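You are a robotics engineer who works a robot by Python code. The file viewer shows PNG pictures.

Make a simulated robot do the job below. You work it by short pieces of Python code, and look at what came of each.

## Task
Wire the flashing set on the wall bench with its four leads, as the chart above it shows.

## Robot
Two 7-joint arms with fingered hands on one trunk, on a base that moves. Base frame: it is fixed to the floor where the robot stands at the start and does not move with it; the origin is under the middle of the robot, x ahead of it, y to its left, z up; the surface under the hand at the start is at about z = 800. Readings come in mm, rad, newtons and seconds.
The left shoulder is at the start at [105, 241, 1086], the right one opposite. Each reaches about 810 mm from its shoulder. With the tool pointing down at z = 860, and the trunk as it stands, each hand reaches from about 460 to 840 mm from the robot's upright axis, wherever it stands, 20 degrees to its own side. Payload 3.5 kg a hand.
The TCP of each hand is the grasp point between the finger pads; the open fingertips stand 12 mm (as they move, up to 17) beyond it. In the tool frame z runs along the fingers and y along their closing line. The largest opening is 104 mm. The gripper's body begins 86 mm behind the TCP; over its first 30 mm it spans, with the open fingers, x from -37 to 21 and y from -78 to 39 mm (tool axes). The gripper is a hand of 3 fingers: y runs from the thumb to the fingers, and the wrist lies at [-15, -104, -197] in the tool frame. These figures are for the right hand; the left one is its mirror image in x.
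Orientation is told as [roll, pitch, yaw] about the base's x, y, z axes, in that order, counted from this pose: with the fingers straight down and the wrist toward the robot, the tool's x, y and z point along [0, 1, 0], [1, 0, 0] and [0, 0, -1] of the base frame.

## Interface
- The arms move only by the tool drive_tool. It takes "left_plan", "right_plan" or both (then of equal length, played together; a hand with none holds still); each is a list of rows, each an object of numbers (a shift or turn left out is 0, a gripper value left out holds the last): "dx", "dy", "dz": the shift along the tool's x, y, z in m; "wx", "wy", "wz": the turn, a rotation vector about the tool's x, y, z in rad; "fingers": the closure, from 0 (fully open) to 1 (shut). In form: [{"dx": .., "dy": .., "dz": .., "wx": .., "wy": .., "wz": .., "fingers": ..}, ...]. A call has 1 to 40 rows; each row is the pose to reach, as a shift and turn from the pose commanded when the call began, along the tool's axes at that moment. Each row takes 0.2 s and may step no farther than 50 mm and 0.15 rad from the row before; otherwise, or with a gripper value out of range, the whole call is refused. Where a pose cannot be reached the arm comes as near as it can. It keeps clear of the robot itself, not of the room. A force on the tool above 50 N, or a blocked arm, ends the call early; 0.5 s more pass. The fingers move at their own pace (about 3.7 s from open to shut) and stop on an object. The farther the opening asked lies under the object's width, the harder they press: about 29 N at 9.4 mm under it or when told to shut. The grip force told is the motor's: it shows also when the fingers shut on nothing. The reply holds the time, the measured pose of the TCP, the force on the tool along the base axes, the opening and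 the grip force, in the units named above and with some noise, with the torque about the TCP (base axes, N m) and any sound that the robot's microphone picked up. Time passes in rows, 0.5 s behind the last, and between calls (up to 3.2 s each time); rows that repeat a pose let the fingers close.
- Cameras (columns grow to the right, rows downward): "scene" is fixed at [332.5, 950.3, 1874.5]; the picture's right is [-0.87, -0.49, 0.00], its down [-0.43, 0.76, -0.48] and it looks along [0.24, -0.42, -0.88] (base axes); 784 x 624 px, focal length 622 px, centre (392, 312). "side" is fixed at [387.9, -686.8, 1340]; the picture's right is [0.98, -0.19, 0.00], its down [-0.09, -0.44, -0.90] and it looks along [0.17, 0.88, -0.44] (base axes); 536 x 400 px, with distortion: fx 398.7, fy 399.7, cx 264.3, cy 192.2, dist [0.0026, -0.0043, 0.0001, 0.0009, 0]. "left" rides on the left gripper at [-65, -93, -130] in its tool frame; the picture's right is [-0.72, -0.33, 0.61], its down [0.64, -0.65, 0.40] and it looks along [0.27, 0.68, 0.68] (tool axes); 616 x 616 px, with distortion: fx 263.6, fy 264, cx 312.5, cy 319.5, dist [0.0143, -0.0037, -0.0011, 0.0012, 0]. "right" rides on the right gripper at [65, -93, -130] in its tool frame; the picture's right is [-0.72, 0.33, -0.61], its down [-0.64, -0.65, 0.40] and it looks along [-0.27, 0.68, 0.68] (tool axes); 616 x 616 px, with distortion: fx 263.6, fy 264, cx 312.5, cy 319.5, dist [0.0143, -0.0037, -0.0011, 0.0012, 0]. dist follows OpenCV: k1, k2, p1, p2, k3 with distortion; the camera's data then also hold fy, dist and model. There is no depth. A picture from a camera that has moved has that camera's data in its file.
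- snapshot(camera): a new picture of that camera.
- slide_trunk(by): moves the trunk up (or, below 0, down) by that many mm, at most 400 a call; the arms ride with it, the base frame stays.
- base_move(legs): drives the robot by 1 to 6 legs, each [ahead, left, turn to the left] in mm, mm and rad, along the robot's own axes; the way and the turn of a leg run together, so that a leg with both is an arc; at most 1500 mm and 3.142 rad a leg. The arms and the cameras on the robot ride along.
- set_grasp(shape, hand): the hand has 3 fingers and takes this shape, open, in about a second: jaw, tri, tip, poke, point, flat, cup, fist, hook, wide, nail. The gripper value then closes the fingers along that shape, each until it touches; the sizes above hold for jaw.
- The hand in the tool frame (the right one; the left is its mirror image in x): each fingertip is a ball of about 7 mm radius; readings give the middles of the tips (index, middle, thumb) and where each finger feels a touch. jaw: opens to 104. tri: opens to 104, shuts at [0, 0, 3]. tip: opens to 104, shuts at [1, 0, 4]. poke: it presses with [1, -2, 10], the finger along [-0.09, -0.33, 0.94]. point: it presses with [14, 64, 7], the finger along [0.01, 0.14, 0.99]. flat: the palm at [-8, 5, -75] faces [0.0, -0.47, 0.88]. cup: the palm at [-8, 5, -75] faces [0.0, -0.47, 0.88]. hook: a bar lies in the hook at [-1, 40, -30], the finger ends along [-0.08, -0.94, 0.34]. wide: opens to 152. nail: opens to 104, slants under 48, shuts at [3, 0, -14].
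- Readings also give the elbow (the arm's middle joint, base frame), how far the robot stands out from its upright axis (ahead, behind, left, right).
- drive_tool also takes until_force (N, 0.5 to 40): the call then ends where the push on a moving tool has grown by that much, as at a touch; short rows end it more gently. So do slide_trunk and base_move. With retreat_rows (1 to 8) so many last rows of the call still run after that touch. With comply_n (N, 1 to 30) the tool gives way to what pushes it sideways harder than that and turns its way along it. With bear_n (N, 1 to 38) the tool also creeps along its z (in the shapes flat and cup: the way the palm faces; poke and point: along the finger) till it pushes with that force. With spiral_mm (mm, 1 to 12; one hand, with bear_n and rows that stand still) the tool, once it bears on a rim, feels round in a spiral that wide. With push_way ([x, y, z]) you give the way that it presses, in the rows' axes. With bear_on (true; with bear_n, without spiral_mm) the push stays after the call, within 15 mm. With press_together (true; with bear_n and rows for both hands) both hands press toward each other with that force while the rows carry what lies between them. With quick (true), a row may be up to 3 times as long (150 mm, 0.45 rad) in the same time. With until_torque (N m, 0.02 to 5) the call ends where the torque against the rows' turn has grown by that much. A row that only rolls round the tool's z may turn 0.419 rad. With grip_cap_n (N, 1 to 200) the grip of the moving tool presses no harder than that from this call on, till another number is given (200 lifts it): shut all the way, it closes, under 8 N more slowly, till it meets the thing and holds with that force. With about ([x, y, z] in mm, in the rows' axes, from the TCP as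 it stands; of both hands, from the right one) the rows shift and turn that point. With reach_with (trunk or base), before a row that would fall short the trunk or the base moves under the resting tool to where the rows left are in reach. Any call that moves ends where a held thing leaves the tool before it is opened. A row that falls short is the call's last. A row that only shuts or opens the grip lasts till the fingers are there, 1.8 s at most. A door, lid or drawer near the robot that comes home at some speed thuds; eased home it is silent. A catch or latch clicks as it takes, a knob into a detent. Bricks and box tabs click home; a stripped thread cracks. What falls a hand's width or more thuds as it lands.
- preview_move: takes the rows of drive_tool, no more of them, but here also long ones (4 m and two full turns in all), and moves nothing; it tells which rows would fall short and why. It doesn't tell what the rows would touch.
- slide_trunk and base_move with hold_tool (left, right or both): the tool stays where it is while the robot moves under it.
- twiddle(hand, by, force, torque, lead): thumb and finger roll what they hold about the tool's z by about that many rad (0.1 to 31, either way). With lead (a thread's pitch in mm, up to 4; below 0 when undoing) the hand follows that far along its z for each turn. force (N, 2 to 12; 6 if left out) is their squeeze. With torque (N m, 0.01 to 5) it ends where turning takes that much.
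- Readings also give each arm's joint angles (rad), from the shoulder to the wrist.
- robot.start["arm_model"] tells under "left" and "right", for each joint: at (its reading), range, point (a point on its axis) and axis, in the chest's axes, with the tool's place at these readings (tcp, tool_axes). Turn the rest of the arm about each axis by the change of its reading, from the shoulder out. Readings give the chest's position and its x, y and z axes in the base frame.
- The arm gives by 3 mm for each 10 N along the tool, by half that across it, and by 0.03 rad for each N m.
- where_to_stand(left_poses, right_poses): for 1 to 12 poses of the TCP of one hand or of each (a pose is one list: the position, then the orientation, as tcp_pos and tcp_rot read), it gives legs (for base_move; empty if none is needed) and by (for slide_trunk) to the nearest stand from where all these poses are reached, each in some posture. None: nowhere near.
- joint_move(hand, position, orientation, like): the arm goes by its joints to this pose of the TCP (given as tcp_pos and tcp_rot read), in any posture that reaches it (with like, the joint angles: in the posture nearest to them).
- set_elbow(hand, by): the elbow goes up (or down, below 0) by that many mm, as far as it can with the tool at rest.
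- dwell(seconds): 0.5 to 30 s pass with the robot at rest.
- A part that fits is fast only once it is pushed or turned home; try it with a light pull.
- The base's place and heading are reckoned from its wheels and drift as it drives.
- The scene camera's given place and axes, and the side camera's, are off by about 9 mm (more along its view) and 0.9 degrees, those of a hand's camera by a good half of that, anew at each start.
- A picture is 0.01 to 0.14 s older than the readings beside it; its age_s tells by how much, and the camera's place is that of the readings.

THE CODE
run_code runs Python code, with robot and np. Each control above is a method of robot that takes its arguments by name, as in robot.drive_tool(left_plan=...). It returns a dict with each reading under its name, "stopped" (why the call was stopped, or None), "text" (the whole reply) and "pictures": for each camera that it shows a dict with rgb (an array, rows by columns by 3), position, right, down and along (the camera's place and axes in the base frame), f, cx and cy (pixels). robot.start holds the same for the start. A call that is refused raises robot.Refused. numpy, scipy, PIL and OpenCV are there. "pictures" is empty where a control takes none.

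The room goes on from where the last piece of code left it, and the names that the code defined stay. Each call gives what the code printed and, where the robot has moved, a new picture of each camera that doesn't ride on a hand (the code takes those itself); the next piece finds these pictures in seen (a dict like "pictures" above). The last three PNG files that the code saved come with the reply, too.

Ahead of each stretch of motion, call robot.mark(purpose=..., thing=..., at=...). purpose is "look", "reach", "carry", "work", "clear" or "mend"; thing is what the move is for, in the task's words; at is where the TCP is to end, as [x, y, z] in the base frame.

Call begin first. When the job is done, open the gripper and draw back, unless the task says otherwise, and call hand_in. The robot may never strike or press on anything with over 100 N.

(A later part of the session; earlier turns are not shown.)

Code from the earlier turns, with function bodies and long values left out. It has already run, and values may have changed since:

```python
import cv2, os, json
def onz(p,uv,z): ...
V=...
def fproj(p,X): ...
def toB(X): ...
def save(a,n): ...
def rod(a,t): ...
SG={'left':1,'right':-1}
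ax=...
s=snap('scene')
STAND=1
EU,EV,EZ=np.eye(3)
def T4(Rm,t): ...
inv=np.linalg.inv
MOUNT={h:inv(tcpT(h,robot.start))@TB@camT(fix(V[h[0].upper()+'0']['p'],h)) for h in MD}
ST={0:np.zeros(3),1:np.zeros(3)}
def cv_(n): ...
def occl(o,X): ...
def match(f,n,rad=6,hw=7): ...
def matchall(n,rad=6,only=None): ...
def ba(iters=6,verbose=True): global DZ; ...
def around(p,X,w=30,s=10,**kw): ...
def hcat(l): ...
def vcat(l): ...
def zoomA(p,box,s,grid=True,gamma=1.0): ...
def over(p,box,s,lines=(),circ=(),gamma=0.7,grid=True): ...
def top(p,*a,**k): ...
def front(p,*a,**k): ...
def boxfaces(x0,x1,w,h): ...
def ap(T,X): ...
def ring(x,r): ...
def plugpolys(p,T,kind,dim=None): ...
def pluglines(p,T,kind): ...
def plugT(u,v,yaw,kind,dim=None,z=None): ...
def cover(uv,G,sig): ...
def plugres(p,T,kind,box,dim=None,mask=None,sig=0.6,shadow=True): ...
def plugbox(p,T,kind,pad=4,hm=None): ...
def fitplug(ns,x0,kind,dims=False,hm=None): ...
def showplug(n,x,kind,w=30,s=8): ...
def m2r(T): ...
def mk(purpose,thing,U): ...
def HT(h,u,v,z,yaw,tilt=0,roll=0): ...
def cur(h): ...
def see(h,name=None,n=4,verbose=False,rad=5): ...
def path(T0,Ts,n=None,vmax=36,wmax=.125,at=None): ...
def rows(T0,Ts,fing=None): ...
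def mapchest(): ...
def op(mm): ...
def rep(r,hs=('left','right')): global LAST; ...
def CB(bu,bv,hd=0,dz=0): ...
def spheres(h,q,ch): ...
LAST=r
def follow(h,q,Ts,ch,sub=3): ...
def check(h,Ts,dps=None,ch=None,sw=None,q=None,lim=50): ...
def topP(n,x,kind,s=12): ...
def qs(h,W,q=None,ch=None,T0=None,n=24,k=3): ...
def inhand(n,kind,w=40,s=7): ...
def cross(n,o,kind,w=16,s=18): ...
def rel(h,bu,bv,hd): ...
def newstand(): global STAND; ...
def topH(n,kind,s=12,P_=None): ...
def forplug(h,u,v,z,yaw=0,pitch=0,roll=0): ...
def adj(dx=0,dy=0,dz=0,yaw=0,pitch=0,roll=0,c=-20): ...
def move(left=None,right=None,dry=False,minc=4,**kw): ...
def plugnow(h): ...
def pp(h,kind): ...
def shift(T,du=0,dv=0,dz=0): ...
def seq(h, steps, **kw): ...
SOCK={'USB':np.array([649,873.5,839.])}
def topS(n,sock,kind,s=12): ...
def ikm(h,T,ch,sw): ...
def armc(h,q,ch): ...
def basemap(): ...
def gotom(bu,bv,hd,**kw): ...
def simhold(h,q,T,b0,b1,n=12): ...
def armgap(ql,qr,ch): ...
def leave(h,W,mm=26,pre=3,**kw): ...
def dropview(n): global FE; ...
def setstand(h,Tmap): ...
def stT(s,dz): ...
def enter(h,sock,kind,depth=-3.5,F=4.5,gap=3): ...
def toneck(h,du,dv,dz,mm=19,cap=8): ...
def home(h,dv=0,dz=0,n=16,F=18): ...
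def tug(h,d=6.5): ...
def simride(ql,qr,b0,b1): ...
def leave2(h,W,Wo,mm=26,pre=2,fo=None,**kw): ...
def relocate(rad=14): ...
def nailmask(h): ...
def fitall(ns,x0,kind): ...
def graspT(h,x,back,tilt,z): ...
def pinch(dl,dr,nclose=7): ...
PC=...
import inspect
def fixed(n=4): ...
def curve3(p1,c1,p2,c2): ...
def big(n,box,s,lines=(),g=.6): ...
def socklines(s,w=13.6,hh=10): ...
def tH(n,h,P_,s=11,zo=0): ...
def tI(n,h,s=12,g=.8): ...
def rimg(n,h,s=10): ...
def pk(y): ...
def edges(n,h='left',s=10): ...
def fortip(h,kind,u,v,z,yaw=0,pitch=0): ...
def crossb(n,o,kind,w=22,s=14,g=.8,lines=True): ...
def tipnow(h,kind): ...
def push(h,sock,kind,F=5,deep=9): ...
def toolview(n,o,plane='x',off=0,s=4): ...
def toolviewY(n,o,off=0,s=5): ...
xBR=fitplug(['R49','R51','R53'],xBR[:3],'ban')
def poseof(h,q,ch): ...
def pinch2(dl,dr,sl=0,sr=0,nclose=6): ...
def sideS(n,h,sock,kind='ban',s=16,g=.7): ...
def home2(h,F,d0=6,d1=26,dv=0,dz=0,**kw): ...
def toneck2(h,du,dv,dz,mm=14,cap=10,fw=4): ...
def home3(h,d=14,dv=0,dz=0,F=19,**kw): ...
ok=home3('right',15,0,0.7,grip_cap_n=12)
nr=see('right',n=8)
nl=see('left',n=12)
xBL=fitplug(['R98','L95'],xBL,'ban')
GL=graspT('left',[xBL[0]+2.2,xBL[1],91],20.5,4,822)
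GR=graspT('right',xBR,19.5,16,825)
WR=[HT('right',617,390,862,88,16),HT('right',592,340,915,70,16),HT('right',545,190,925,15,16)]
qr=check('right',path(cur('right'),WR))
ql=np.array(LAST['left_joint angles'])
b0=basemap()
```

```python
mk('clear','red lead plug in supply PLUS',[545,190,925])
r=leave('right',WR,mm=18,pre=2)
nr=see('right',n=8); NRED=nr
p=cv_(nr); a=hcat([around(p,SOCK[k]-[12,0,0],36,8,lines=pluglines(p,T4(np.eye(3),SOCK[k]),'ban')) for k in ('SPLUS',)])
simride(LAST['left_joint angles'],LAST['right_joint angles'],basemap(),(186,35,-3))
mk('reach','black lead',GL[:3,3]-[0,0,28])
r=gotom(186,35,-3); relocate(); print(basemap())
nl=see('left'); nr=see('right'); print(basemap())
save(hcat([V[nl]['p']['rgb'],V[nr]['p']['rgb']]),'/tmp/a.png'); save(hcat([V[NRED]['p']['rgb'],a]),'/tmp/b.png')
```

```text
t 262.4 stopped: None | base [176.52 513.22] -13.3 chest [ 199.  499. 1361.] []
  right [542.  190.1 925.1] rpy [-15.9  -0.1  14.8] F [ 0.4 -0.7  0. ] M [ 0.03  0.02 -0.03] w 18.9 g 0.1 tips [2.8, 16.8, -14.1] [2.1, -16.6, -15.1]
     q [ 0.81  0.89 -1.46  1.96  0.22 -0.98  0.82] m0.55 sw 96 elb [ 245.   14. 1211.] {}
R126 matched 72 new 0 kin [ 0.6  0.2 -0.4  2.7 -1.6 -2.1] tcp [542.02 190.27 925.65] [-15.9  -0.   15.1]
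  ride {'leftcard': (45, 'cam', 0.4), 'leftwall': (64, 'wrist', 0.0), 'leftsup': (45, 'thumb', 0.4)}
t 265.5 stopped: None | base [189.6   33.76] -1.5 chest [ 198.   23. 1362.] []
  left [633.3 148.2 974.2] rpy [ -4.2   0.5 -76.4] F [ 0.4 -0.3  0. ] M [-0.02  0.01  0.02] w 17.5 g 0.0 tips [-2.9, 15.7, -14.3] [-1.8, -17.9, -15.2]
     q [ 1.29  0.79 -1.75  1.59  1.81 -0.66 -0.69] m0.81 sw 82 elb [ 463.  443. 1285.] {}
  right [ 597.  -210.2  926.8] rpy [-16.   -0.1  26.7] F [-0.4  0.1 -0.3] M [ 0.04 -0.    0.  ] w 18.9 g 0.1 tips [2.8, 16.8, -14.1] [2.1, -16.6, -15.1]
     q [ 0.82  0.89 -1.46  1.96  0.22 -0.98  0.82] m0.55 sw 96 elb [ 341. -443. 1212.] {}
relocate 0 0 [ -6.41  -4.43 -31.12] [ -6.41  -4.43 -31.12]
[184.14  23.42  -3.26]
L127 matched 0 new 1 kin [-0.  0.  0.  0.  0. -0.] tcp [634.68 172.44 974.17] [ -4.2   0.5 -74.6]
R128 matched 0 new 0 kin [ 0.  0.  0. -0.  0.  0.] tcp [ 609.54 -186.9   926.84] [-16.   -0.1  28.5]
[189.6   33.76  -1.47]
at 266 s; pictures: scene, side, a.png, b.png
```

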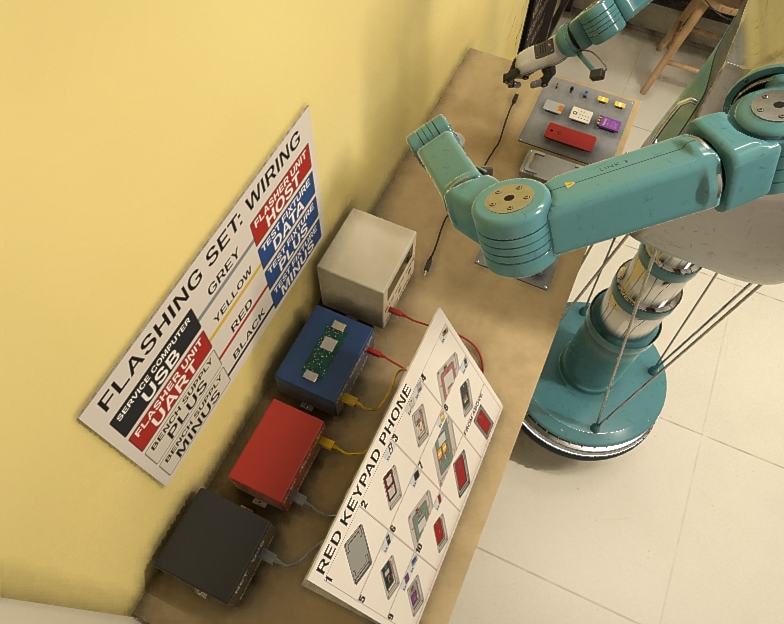

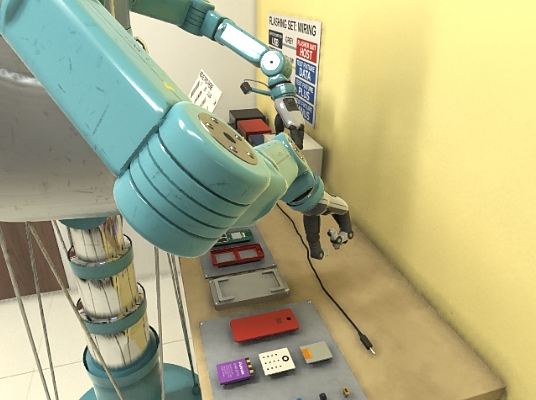

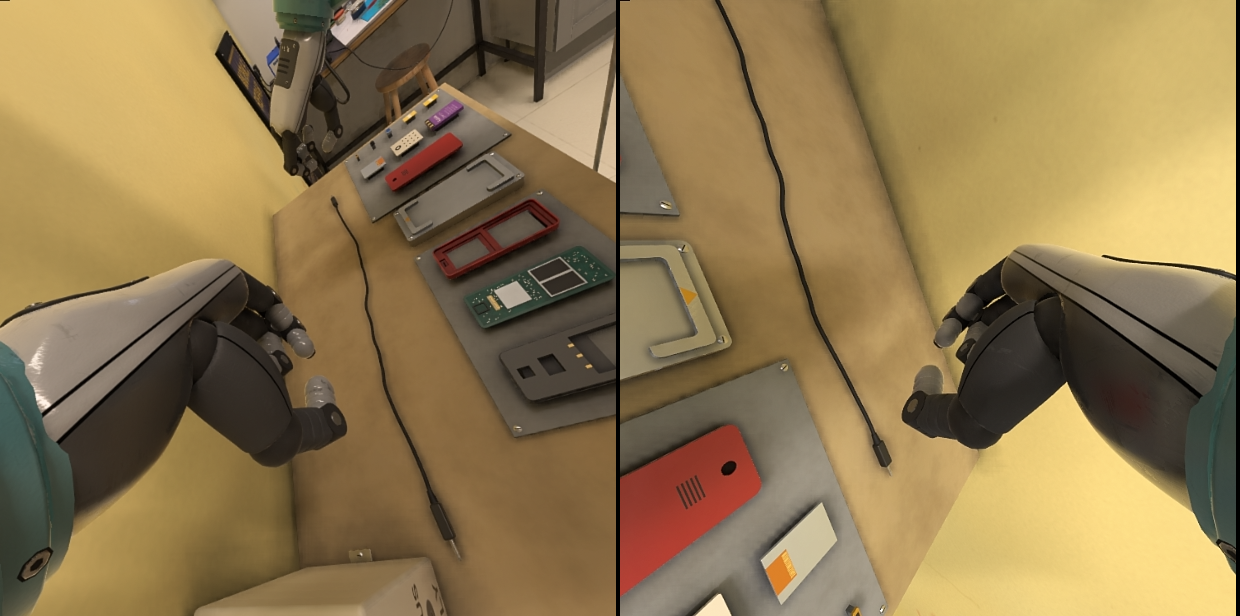

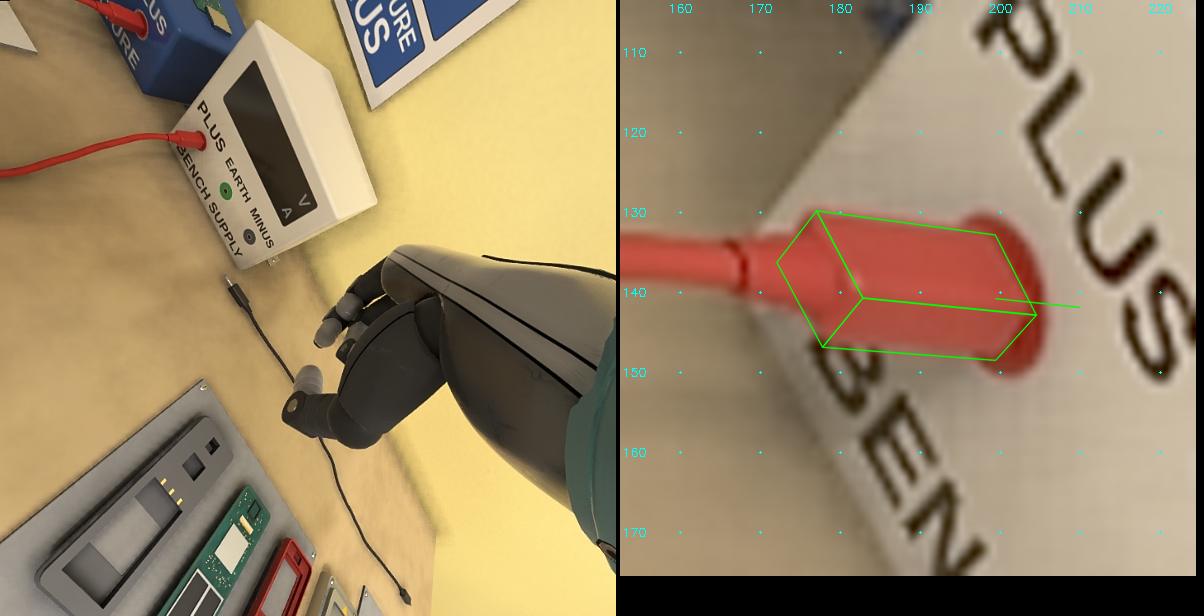

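```python
A=np.array([onz(cv_(nl),(449.5,540),805)[:2],onz(cv_(nr),(266,464),805)[:2]]); print(A)
xl=fitplug([nl],[*A[0],98],'ban'); xr=fitplug([nr],[*A[1],-88],'ban'); print(xl,xr)
A=np.array([xl[:2],xr[:2]]); B=np.array([[626.9,254.2],[625.0,-311.4]])
th=np.arctan2(*(B[0]-B[1])[::-1])-np.arctan2(*(A[0]-A[1])[::-1]); t=B.mean(0)-rod(EZ,th)[:2,:2]@A.mean(0); print(th,t,np.linalg.norm(A[0]-A[1]),np.linalg.norm(B[0]-B[1]),ST[STAND])
dropview(nr); dropview(nl); ST[STAND]=np.array([t[0],t[1],th*1000]); relocate(8); print(basemap())
```

```text
[[ 627.33  273.31]
 [ 642.35 -293.45]]
[626.7  272.53  97.92] [ 643.1  -293.33  -86.11]
-0.03233234162454557 [-8.28  2.32] 566.1000300444313 565.6031912922698 [ 0. -0. -0.]
relocate 3 0 [ -8.28   2.32 -32.33] [ -8.28   2.32 -32.33]
[182.31  29.93  -3.33]
at 266 s; pictures: none, as the robot has not moved
```

```python
STP={STAND:ST[STAND].copy()}
src=inspect.getsource(ba).replace("W=1/np.array([30,1 if s==0 else 30,30.]); add(W*ST[s],","W=1/np.array([2,2,3.] if s in STP else [30,1 if s==0 else 30,30.]); add(W*(ST[s]-STP.get(s,0)),"); exec(src)
nl=see('left',n=8); nr=see('right',n=8); print(basemap())
xl=fitplug([nl],xBL,'ban'); xr=fitplug([nr],xBR,'ban'); print(xl,xr)
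p=cv_(nl)
save(vcat([hcat([showplug(nl,xl,'ban',42,7),showplug(nr,xr,'ban',42,7)]),over(p,(280,500,480,615),6,lines=[[(650,264.5,800),(780,264.5,800)],[(650,264.5,800),(650,264.5,936),(780,264.5,936)]])]),'/tmp/a.png')
def graspY(h,x,back,tilt,z,yaw):
    T=HT(h,0,0,0,yaw,tilt); p=ap(plugT(*x,'ban'),[-back,0,0])-ap(T,[-3*SG[h],-1.2,-13]); return HT(h,p[0],p[1],z,yaw,tilt)
G=graspY('left',xl,20,4,793.5,1.5)
for nm,X in (('palm',(37,0,-85)),('palm2',(34,12,-82)),('knuckle',(28,25,-75)),('phal',(24,38,-52)),('pip',(20,50,-35))): print(nm,ap(G,X).round(1))
```

```text
L127 matched 4 new 0 kin [ 0.1  0.1  0.1  0.3 -0.2 -0.1] tcp [631.76 154.26 974.07] [ -4.2   0.4 -76.4]
R128 matched 0 new 0 kin [0. 0. 0. 0. 0. 0.] tcp [ 595.01 -204.05  926.84] [-16.   -0.1  26.6]
[182.41  30.05  -3.32]
[627.   254.49  96.01] [ 625.11 -311.51  -87.96]
palm [629.4 269.5 880.9]
palm2 [641.4 267.  877.7]
knuckle [654.6 261.9 870.3]
phal [667.6 259.8 847. ]
pip [679.7 257.3 829.8]
at 266 s; pictures: a.png
```

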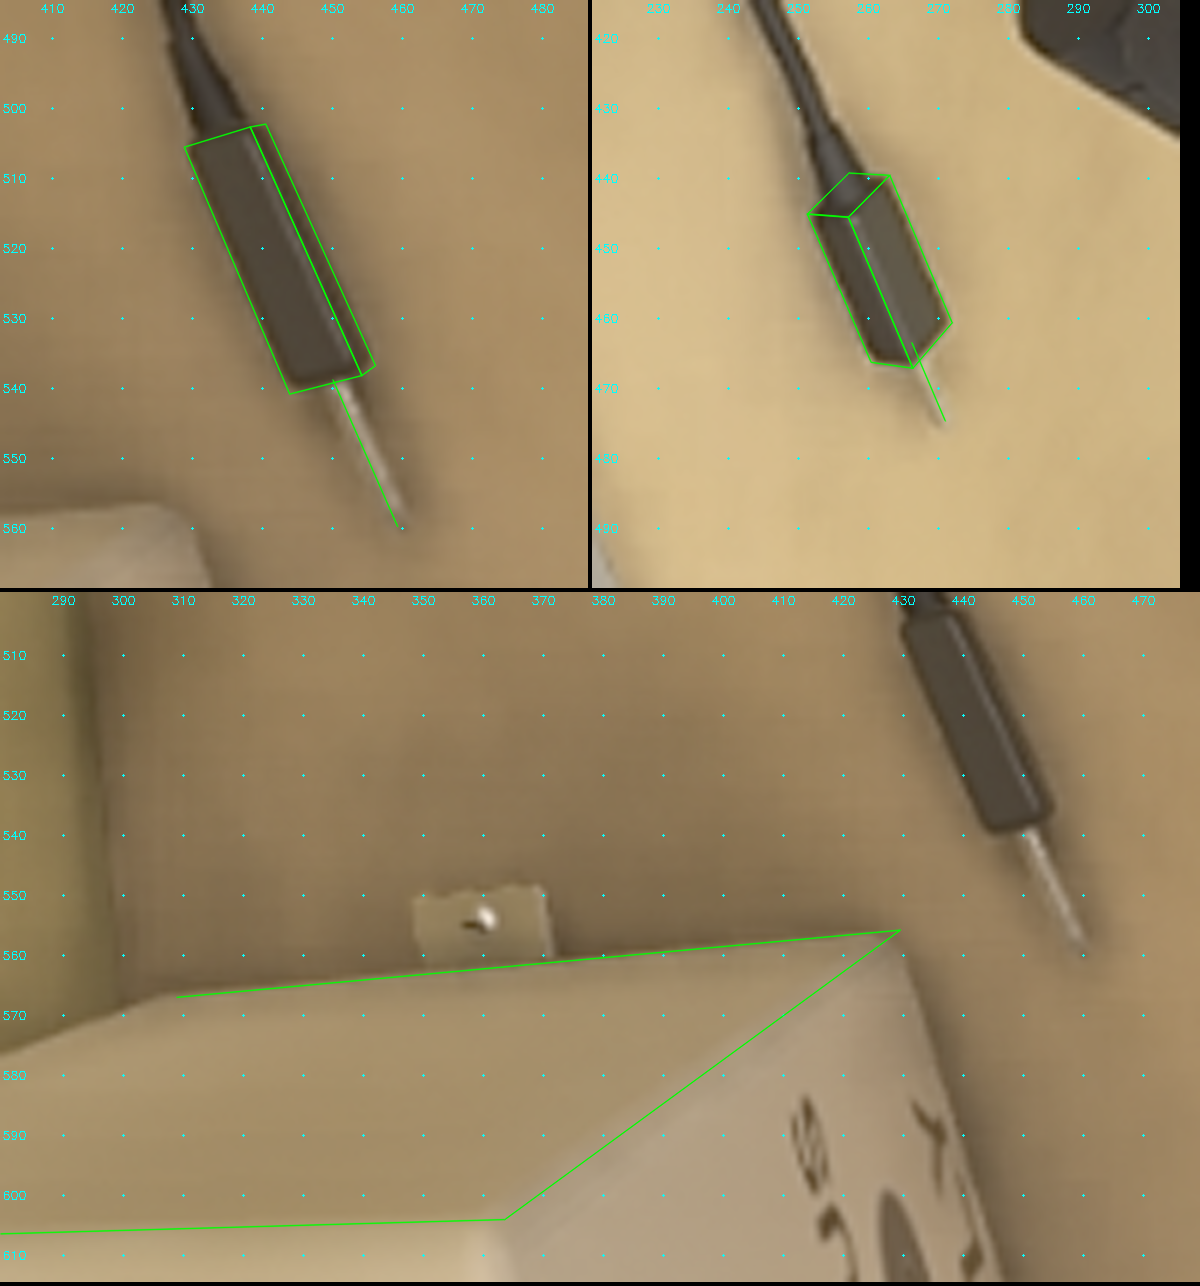

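```python
xl[2]=96.8; xr[2]=-88.8
GL=shift(graspY('left',xl,20.5,5,822,0.5),dv=-5); GR=graspT('right',xr,19.5,16,825)
WL=[HT('left',624,200,900,-25,2),GL]
move(left=WL,right=[GR],dry=True)
r=move(left=WL,right=[GR],fl=op(18),fr=op(18),hold=1)
nl=see('left',n=8); nr=see('right',n=8)
xl2=fitplug([nl],xl,'ban',hm=nailmask('left')); xr2=fitplug([nr],xr,'ban',hm=nailmask('right')); print(xl2,xr2)
save(vcat([hcat([showplug(nl,xl,'ban',42,7),showplug(nr,xr,'ban',42,7)]),hcat([topP(nl,xl,'ban',10),topP(nr,xr,'ban',10)])]),'/tmp/a.png')
```

```text
check left sw 80 88 98 margin 0.68 err 0.0 {'sup': (11, 'palm', 14)} q_end [ 0.67  0.7  -1.45  1.56  0.07 -0.98  1.43]
  check right sw 95 94 94 margin 0.56 err 0.0 {} q_end [ 0.67  0.75 -1.38  1.46  0.08 -0.88  1.13]
15 rows every row is in reach
t 269.1 stopped: None | base [189.67  33.45] -1.5 chest [ 196.   30. 1362.] []
  left [630.5 234.7 824.3] rpy [5.  0.1 0.5] F [-0.5  1.   0.1] M [-0.01 -0.03  0.  ] w 17.5 g 0.0 tips [-2.9, 15.7, -14.3] [-1.8, -17.9, -15.2]
     q [ 0.66  0.7  -1.44  1.58  0.07 -0.99  1.42] m0.94 sw 99 elb [ 390.  433. 1162.] {'sup': (9, 'palm')}
  right [ 625.6 -298.3  825. ] rpy [-16.    0.    1.1] F [ 0.2 -0.5  1.3] M [-0.   -0.02  0.  ] w 18.9 g 0.1 tips [2.8, 16.8, -14.1] [2.1, -16.6, -15.1]
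     q [ 0.65  0.75 -1.35  1.46  0.07 -0.89  1.11] m1.05 sw 96 elb [ 333. -405. 1168.] {}
L129 matched 15 new 1 kin [ 0.9  0.   0.  -0.9  0.2 -0.7] tcp [629.75 234.05 823.59] [4.9 0.1 0.7]
R130 matched 0 new 0 kin [0. 0. 0. 0. 0. 0.] tcp [ 626.35 -298.44  825.  ] [-16.    0.    1.2]
[627.08 252.03  94.79] [ 625.11 -311.93  -86.84]
at 269 s; pictures: scene, side, a.png
```

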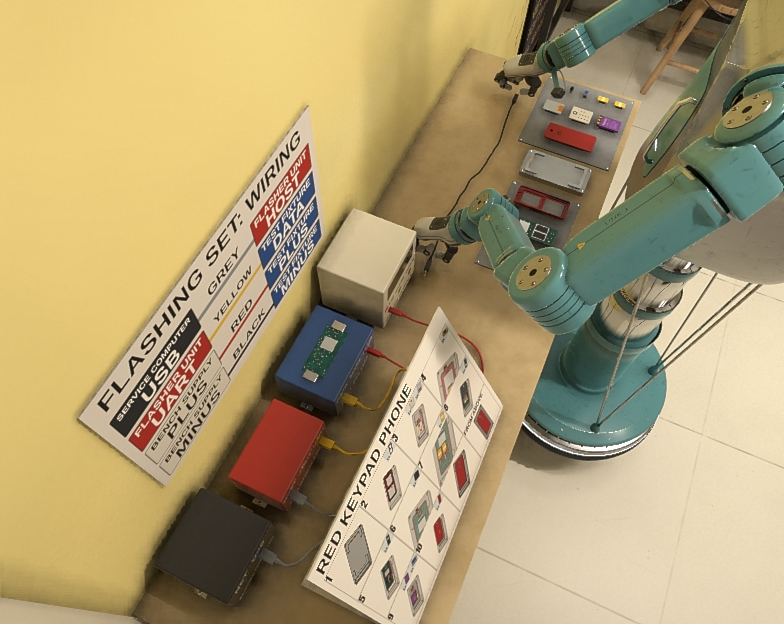

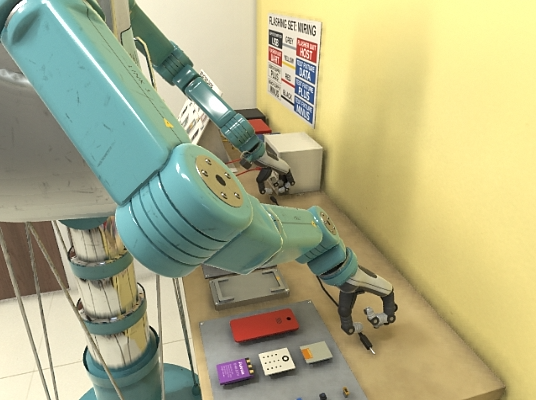

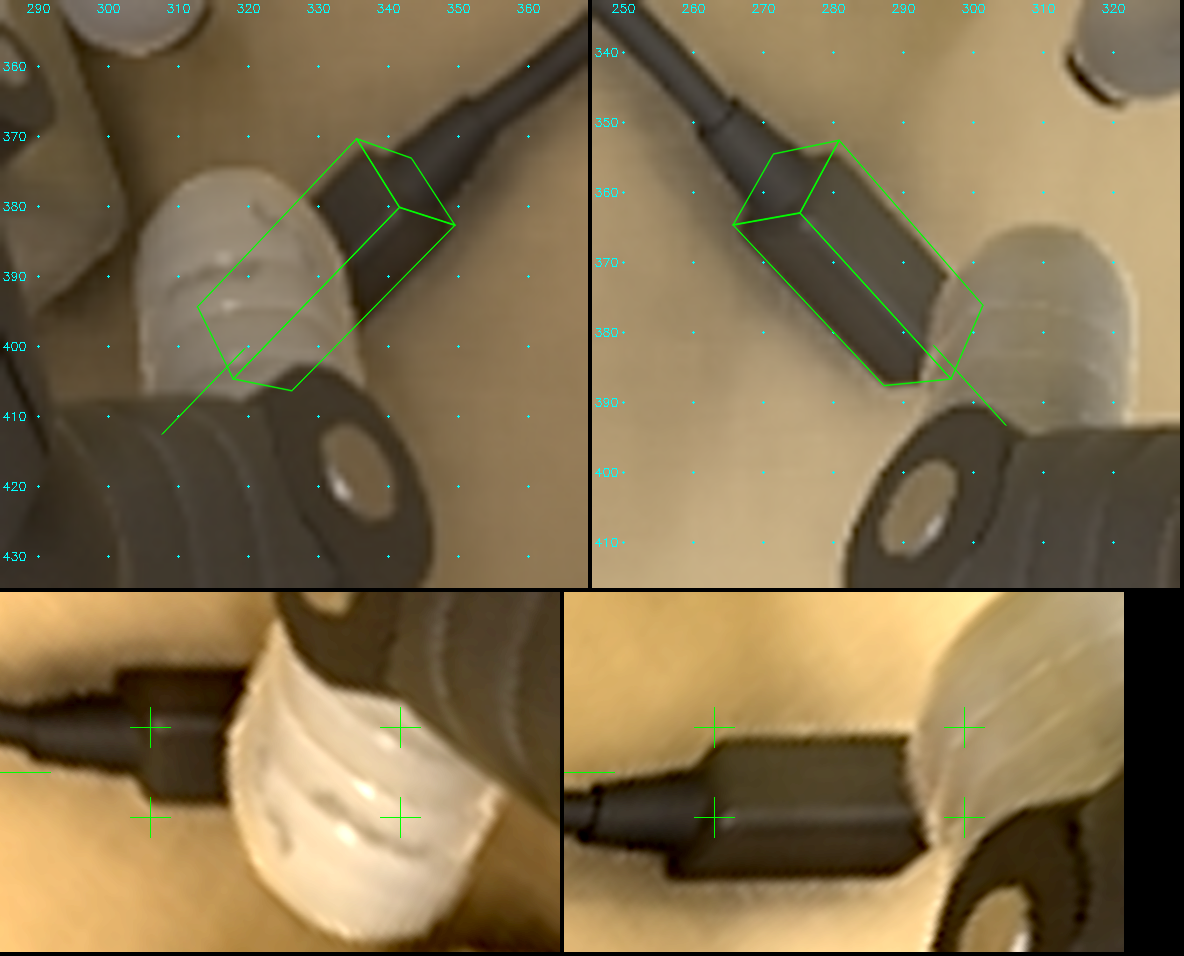

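```python
xl=np.array([625.8,253.5,96.8]); xr=np.array([624.6,-311.5,-88.5])
GL=graspY('left',xl,20,5,797,1.0); GR=graspT('right',xr,19.5,16,799)
r=move(left=[shift(GL,dv=-.5)],right=[shift(GR,du=-1.2)],n=5,hold=1,minc=0,until_force=5)
nl=see('left',n=8); nr=see('right',n=8)
for h,x in(('left',xl),('right',xr)): print(h,'shoulder in tool',ap(inv(cur(h)),plugT(*x,'ban')[:3,3]))
save(vcat([hcat([showplug(nl,xl,'ban',42,7),showplug(nr,xr,'ban',42,7)]),hcat([topP(nl,xl,'ban',10),topP(nr,xr,'ban',10)])]),'/tmp/a.png')
```

```text
t 270.7 stopped: None | base [189.67  33.45] -1.5 chest [ 196.   29. 1362.] []
  left [630.3 236.8 796.9] rpy [5.  0.  1.1] F [-0.2  0.5  0.5] M [0.   0.01 0.03] w 17.5 g 0.0 tips [-2.9, 15.7, -14.3] [-1.8, -17.9, -15.2]
     q [ 0.64  0.66 -1.46  1.46  0.03 -0.92  1.47] m1.06 sw 98 elb [ 389.  420. 1153.] {'sup': (7, 'palm')}
  right [ 626.2 -298.2  798.3] rpy [-16.    0.    1.2] F [ 0.6  0.  -0.3] M [ 0.02 -0.03  0.02] w 18.9 g 0.1 tips [2.8, 16.8, -14.1] [2.1, -16.6, -15.1]
     q [ 0.64  0.69 -1.38  1.35  0.03 -0.82  1.16] m1.10 sw 95 elb [ 337. -393. 1159.] {}
L131 matched 10 new 0 kin [ 0.2 -0.  -0.1 -0.2 -0.2  0.1] tcp [630.09 236.54 796.81] [5.  0.  1.1]
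R132 matched 0 new 0 kin [0. 0. 0. 0. 0. 0.] tcp [ 626.13 -298.32  798.27] [-16.    0.    1.2]
left shoulder in tool [17.64 -3.97 -6.18]
right shoulder in tool [-14.35  -1.82  -2.37]
at 271 s; pictures: scene, side, a.png
```

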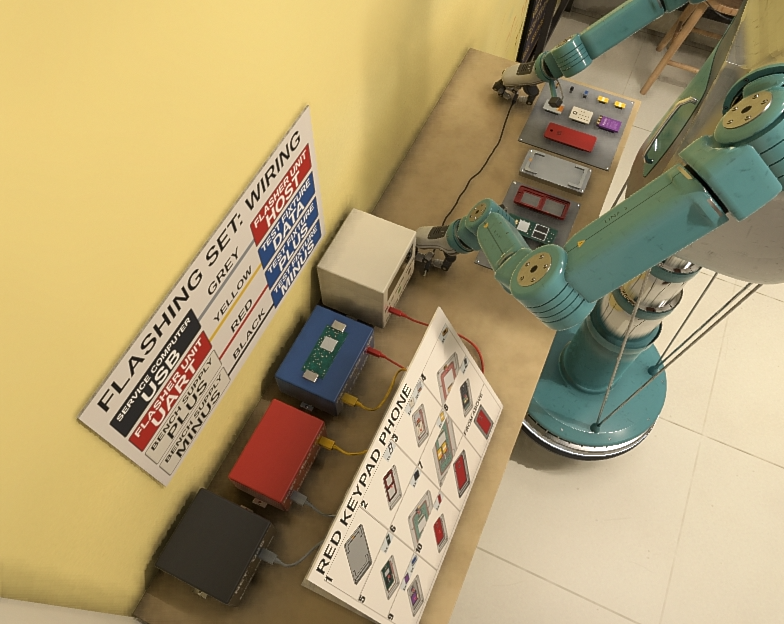

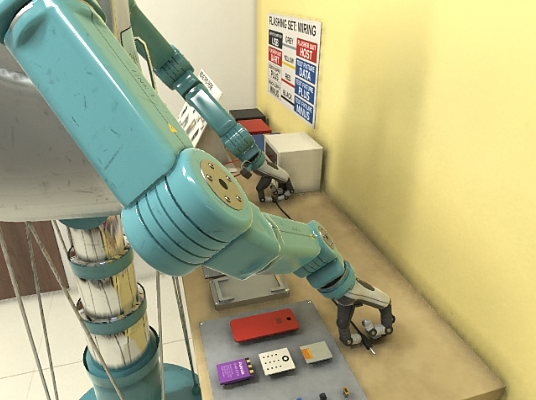

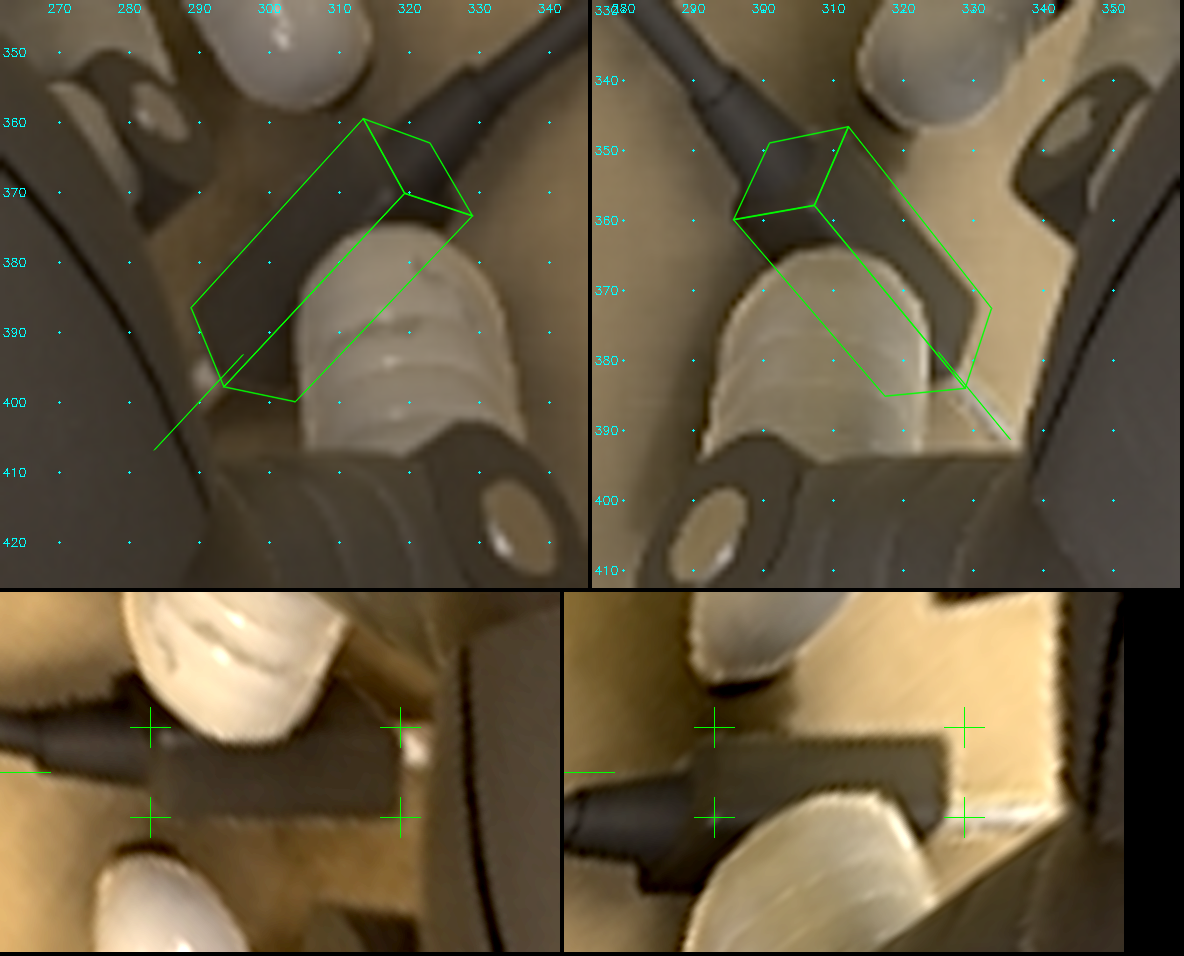

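```python
xr=np.array([624.0,-309.8,-88.7])
r=pinch2(3.0,3.0,-0.5,-0.5)
nl=see('left',n=16); nr=see('right',n=16)
def topPb(n,x,kind,s=12):
    return topH(n,kind,s,P_=inv(V[n]['T'])@plugT(*x,kind))
save(vcat([hcat([showplug(nl,xl,'ban',42,7),showplug(nr,xr,'ban',42,7)]),((hcat([topPb(nl,xl,'ban'),topPb(nr,xr,'ban')])/255)**.6*255).astype(np.uint8)]),'/tmp/a.png')
```

```text
t 274.1 stopped: None | base [189.67  33.45] -1.5 chest [ 196.   29. 1362.] ['left_mean force: [0.82, -0.05, 3.35]', 'left_touch: [[-3.1, 6.6, -9.7], -, [-1.5, -6.0, -13.4]]', 'right_mean force: [0.57, 0.58, 3.47]', 'right_touch: [[2.8, 6.1, -10.5], -, [0.6, -5.9, -12.2]]']
  left [630.4 236.7 794.7] rpy [ 4.9 -0.1  1.1] F [ 0.7 -1.   2.7] M [-0.04 -0.08  0.04] w 6.5 g 6.8 tips [-5.0, 8.7, -14.1] [-4.0, -12.6, -16.4]
     q [ 0.64  0.65 -1.45  1.44  0.02 -0.91  1.47] m1.05 sw 98 elb [ 388.  418. 1151.] {'sup': (6, 'palm')}
  right [ 625.4 -298.2  795.6] rpy [-15.9  -0.1   1.3] F [0.4 1.2 2.5] M [ 0.01 -0.   -0.01] w 6.5 g 7.1 tips [4.1, 9.3, -14.2] [3.2, -12.3, -15.8]
     q [ 0.63  0.69 -1.37  1.33  0.02 -0.81  1.16] m1.09 sw 95 elb [ 336. -391. 1157.] {}
L133 matched 7 new 0 kin [ 1.   0.3  0.1 -0.3  0.4 -0.1] tcp [629.72 235.97 793.81] [ 4.9 -0.1  1.1]
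R134 matched 0 new 0 kin [0. 0. 0. 0. 0. 0.] tcp [ 625.1  -298.44  795.61] [-15.9  -0.1   1.3]
at 274 s; pictures: scene, side, a.png
```

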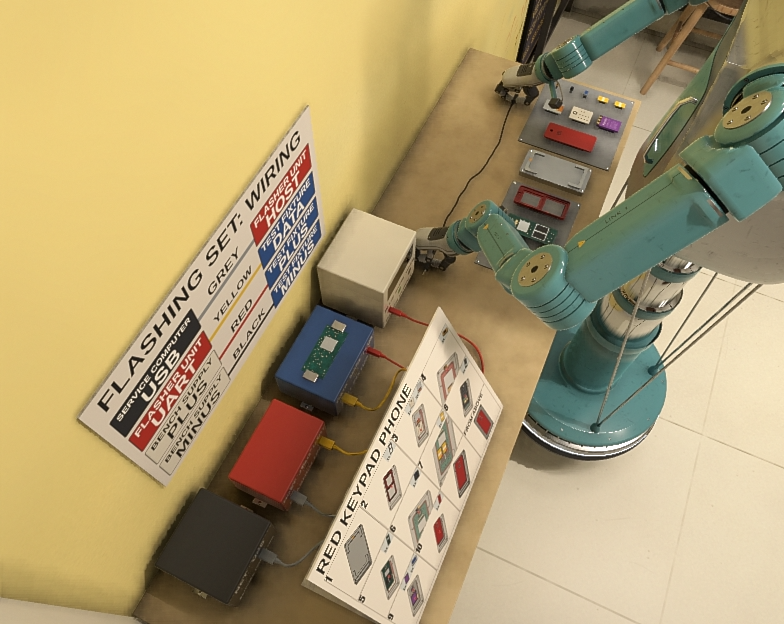

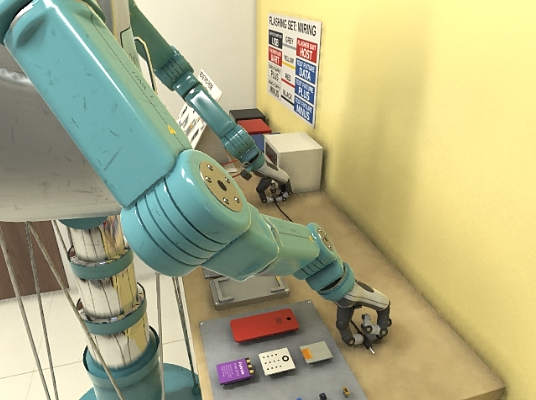

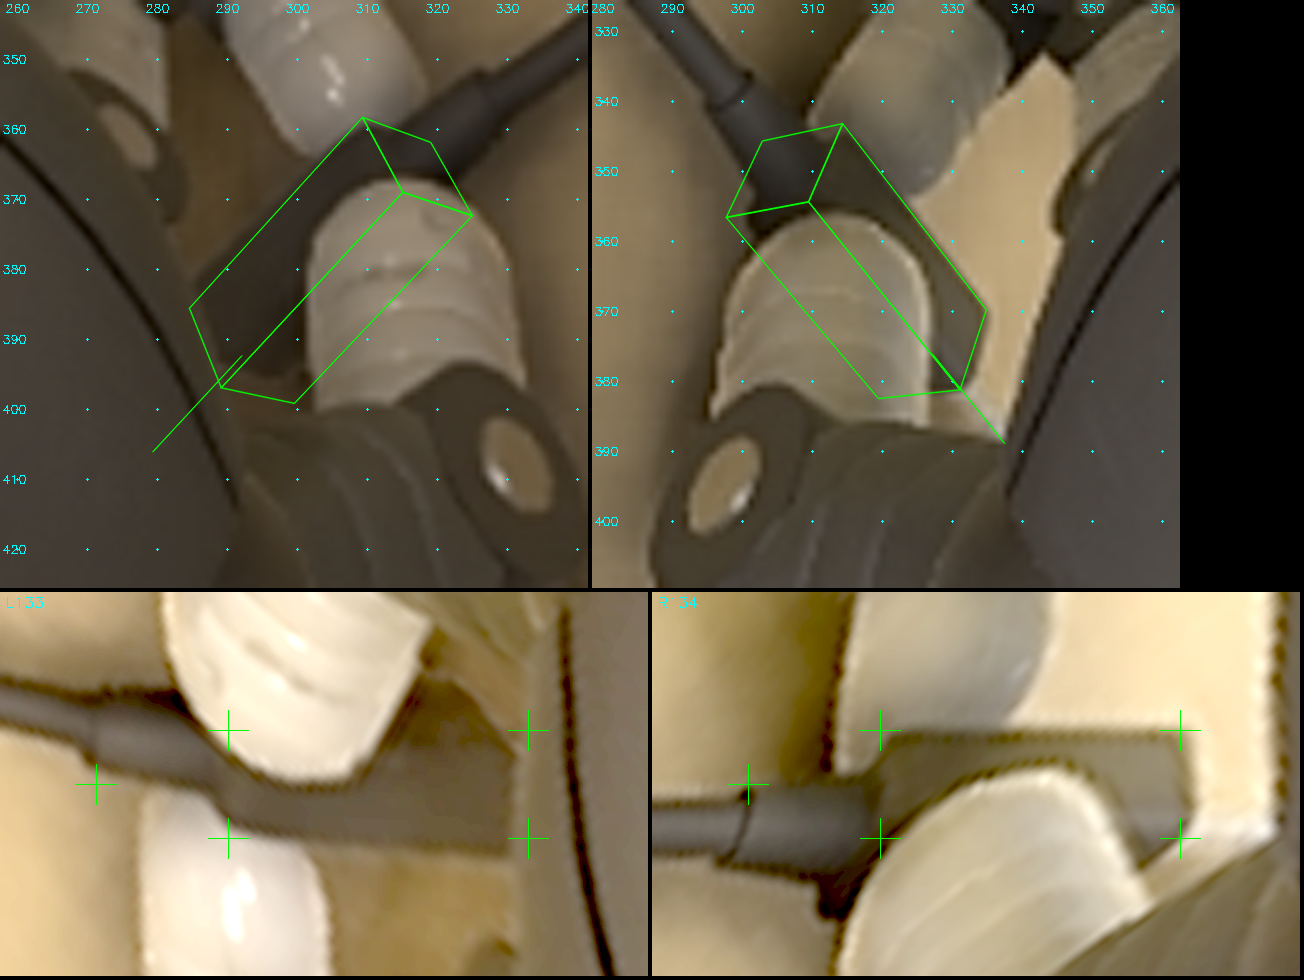

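```python
mk('reach','black lead',[630,240,794])
o=op(14.5)
r=seq('left',[(0,0,1.5,o),(0,0,2,o),(0,1.8,2,o),(0,3.6,2,o),(0,3.6,.5,o)],until_force=8)
r=seq('left',[(0,0,-.5),(0,0,-.5)]+[(0,0,-.5,1)]*5,grip_cap_n=7,bear_n=3)
nl=see('left',n=16); nr=see('right',n=16)
xl=np.array([627.4,253.5,91.8]); print(ap(inv(cur('left')),plugT(*xl,'ban')[:3,3]))
save(vcat([hcat([showplug(nl,xl,'ban',42,7),showplug(nr,xr,'ban',42,7)]),((hcat([topPb(nl,xl,'ban'),topPb(nr,xr,'ban')])/255)**.6*255).astype(np.uint8)]),'/tmp/a.png')
```

```text
t 275.6 stopped: None | base [189.67  33.45] -1.5 chest [ 196.   29. 1362.] ['left_touch: [[-7.3, 10.1, -6.9], -, -]', 'right_touch: [[3.1, 6.5, -10.1], -, [0.9, -6.2, -12.3]]']
  left [629.7 241.1 793.9] rpy [ 5. -0.  1.] F [-0.  -0.5  2. ] M [ 0.01  0.04 -0.01] w 14.9 g 0.0 tips [-2.6, 14.1, -14.3] [-3.2, -14.4, -16.0]
     q [ 0.64  0.66 -1.45  1.45  0.03 -0.9   1.47] m1.06 sw 97 elb [ 387.  421. 1152.] {'sup': (3, 'palm')}
t 277.7 stopped: None | base [189.67  33.45] -1.5 chest [ 196.   28. 1361.] ['left_mean force: [0.5, 0.22, 3.2]', 'left_touch: [[-4.3, 7.2, -10.3], -, [-2.4, -5.8, -13.1]]', 'right_mean force: [-0.01, -0.33, 4.81]', 'right_touch: [[3.5, 6.7, -9.1], -, [1.2, -6.1, -12.3]]']
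  left [630.  240.3 793. ] rpy [ 4.9 -0.1  1.1] F [0.6 1.3 2.9] M [-0.04 -0.06  0.04] w 7.8 g 7.2 tips [-4.7, 10.3, -14.2] [-2.7, -11.6, -16.0]
     q [ 0.63  0.66 -1.45  1.45  0.02 -0.9   1.47] m1.06 sw 98 elb [ 387.  419. 1151.] {'sup': (5, 'palm')}
L135 matched 7 new 0 kin [-0.1  0.4 -0.3 -0.4 -0.3 -0. ] tcp [629.39 240.68 793.14] [ 4.9 -0.1  1.1]
R136 matched 0 new 0 kin [0. 0. 0. 0. 0. 0.] tcp [ 625.45 -298.85  794.96] [-15.9  -0.1   1.3]
[ 13.78  -1.72 -10.22]
at 278 s; pictures: scene, side, a.png
```

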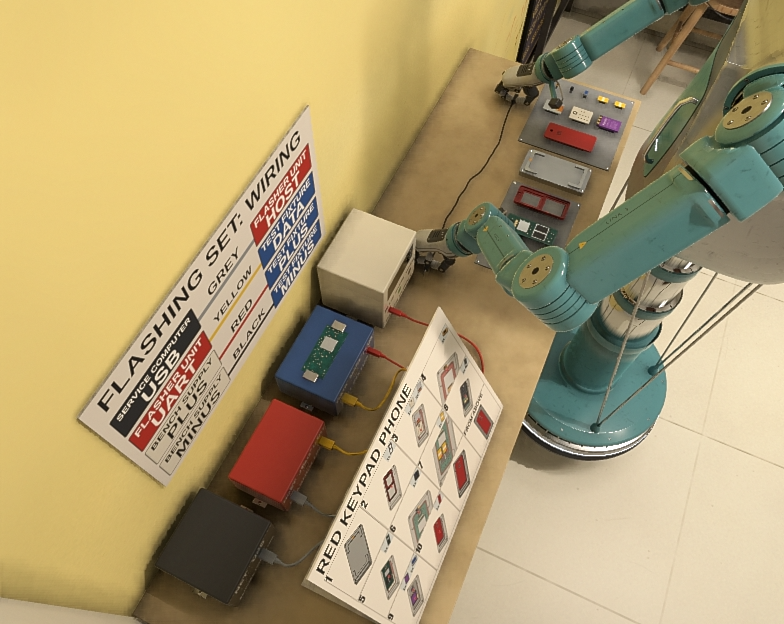

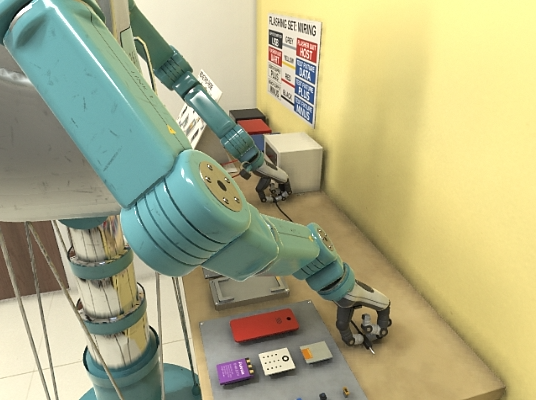

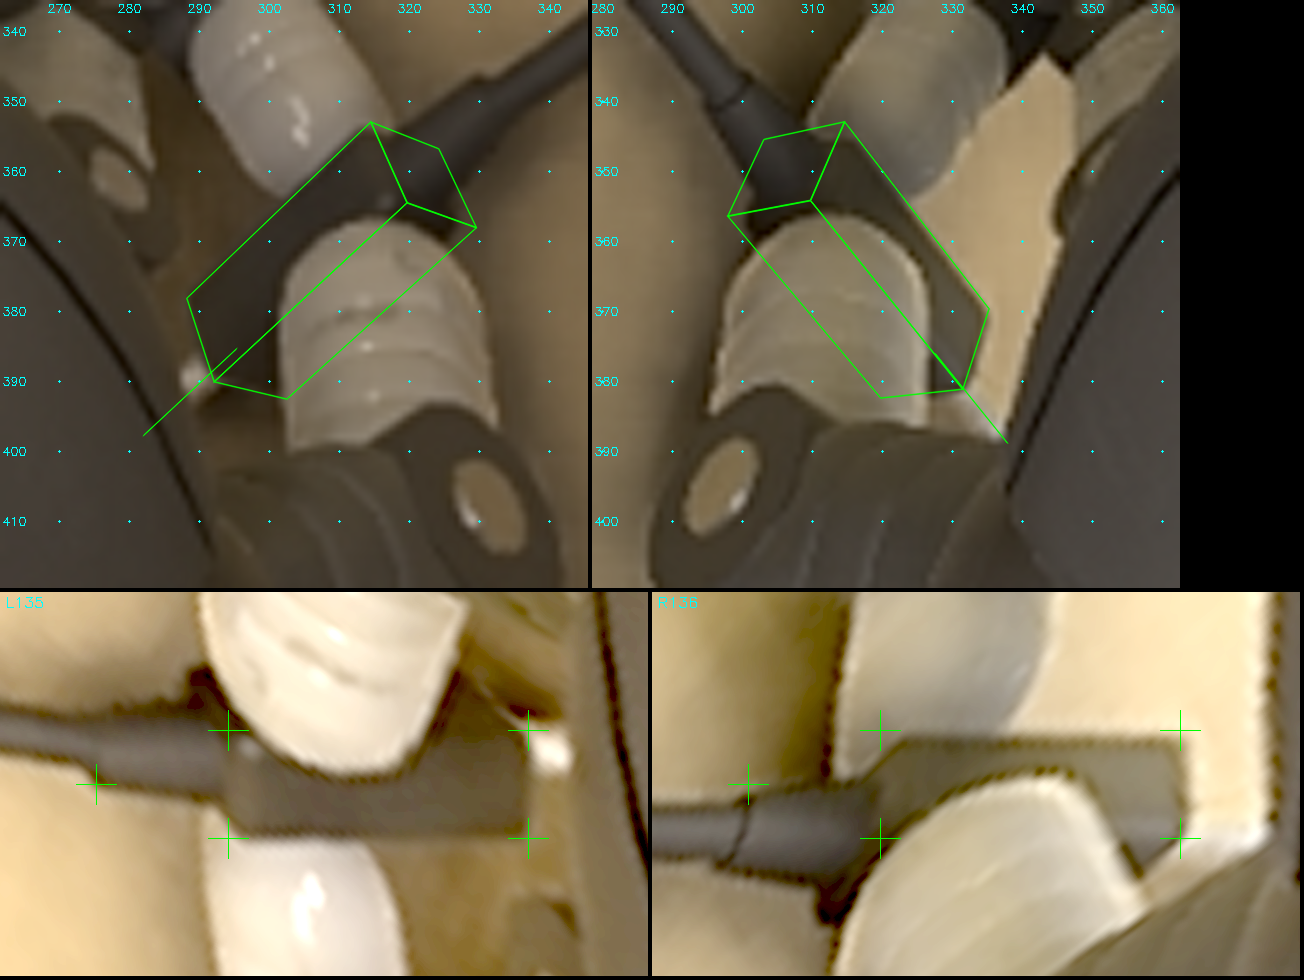

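```python
REF={'left':nl,'right':nr}
PC['left']=inv(V[nl]['T'])@plugT(*xl,'ban')@adj(0,-0.2,0); PC['right']=inv(V[nr]['T'])@plugT(*xr,'ban')@adj(0.4,-0.2,0); PC0={h:PC[h].copy() for h in PC}
for h in PC: print(h,(MOUNT[h]@PC[h])[:3].round(3))
def ymask(n):
    hsv=cv2.cvtColor(cv2.GaussianBlur(V[n]['p']['rgb'],(3,3),0),cv2.COLOR_RGB2HSV); return cv2.dilate(((hsv[...,0]>=17)&(hsv[...,0]<=27)&(hsv[...,1]>185)).astype(np.uint8),np.ones((3,3),np.uint8))
G=np.stack(np.meshgrid(np.arange(490,625,2.),np.arange(470,690,2.),np.arange(805,960,2.),indexing='ij'),-1).reshape(-1,3); cnt=np.zeros(len(G)); seen_=np.zeros(len(G))
for n in ('L97','L99','L117','L85','R98','R116'):
    p=cv_(n); uv=fproj(p,G).round().astype(int); ok=(uv>=0).all(1)&(uv<616).all(1)&((G-p['position'])@p['along']>20); m=ymask(n); cnt[ok]+=m[uv[ok,1],uv[ok,0]]; seen_+=ok
YC=G[cnt>=4]; print(len(YC))
import matplotlib; matplotlib.use('Agg'); import matplotlib.pyplot as plt
f,ax=plt.subplots(1,2,figsize=(14,6)); s=ax[0].scatter(-YC[:,1],YC[:,0],c=YC[:,2],s=6); plt.colorbar(s); ax[0].set_aspect(1); ax[0].grid(); s=ax[1].scatter(-YC[:,1],YC[:,2],c=YC[:,0],s=6); plt.colorbar(s); ax[1].set_aspect(1); ax[1].grid(); plt.savefig('/tmp/a.png')
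```

```text
left [[  1.    -0.01   0.09  13.79]
 [ -0.01  -1.     0.    -1.52]
 [  0.09  -0.    -1.   -10.22]]
right [[ -0.96   0.    -0.27 -13.49]
 [  0.     1.     0.    -1.88]
 [  0.27   0.    -0.96  -6.09]]
code142:8: RuntimeWarning: invalid value encountered in cast
  p=cv_(n); uv=fproj(p,G).round().astype(int); ok=(uv>=0).all(1)&(uv<616).all(1)&((G-p['position'])@p['along']>20); m=ymask(n); cnt[ok]+=m[uv[ok,1],uv[ok,0]]; seen_+=ok
3207
Traceback (most recent call last):
  File "code142", line 10, in <module>
    import matplotlib; matplotlib.use('Agg'); import matplotlib.pyplot as plt
    ^^^^^^^^^^^^^^^^^
ModuleNotFoundError: No module named 'matplotlib'
at 278 s; pictures: none, as the robot has not moved
```

```python
def plot2(P_,i,j,xr_,yr_,s=3):
    a=np.full(((yr_[1]-yr_[0])*s,(xr_[1]-xr_[0])*s,3),255,np.uint8)
    for x in range(xr_[0],xr_[1],20): cv2.line(a,((xr_[1]-x)*s,0),((xr_[1]-x)*s,9999),(210,210,210)); cv2.putText(a,str(x),((xr_[1]-x)*s-12,10),0,.35,(0,0,0))
    for y in range(yr_[0],yr_[1],20): cv2.line(a,(0,(yr_[1]-y)*s),(9999,(yr_[1]-y)*s),(210,210,210)); cv2.putText(a,str(y),(0,(yr_[1]-y)*s),0,.35,(0,0,0))
    for X in P_: cv2.circle(a,(int((xr_[1]-X[i])*s),int((yr_[1]-X[j])*s)),2,(200,120,0),-1)
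    return a
save(vcat([hcat([plot2(G[cnt>=k],1,0,(460,700),(480,640)),plot2(G[cnt>=k],1,2,(460,700),(800,960))]) for k in (4,5)]),'/tmp/a.png')
```

```text
at 278 s; pictures: a.png
```

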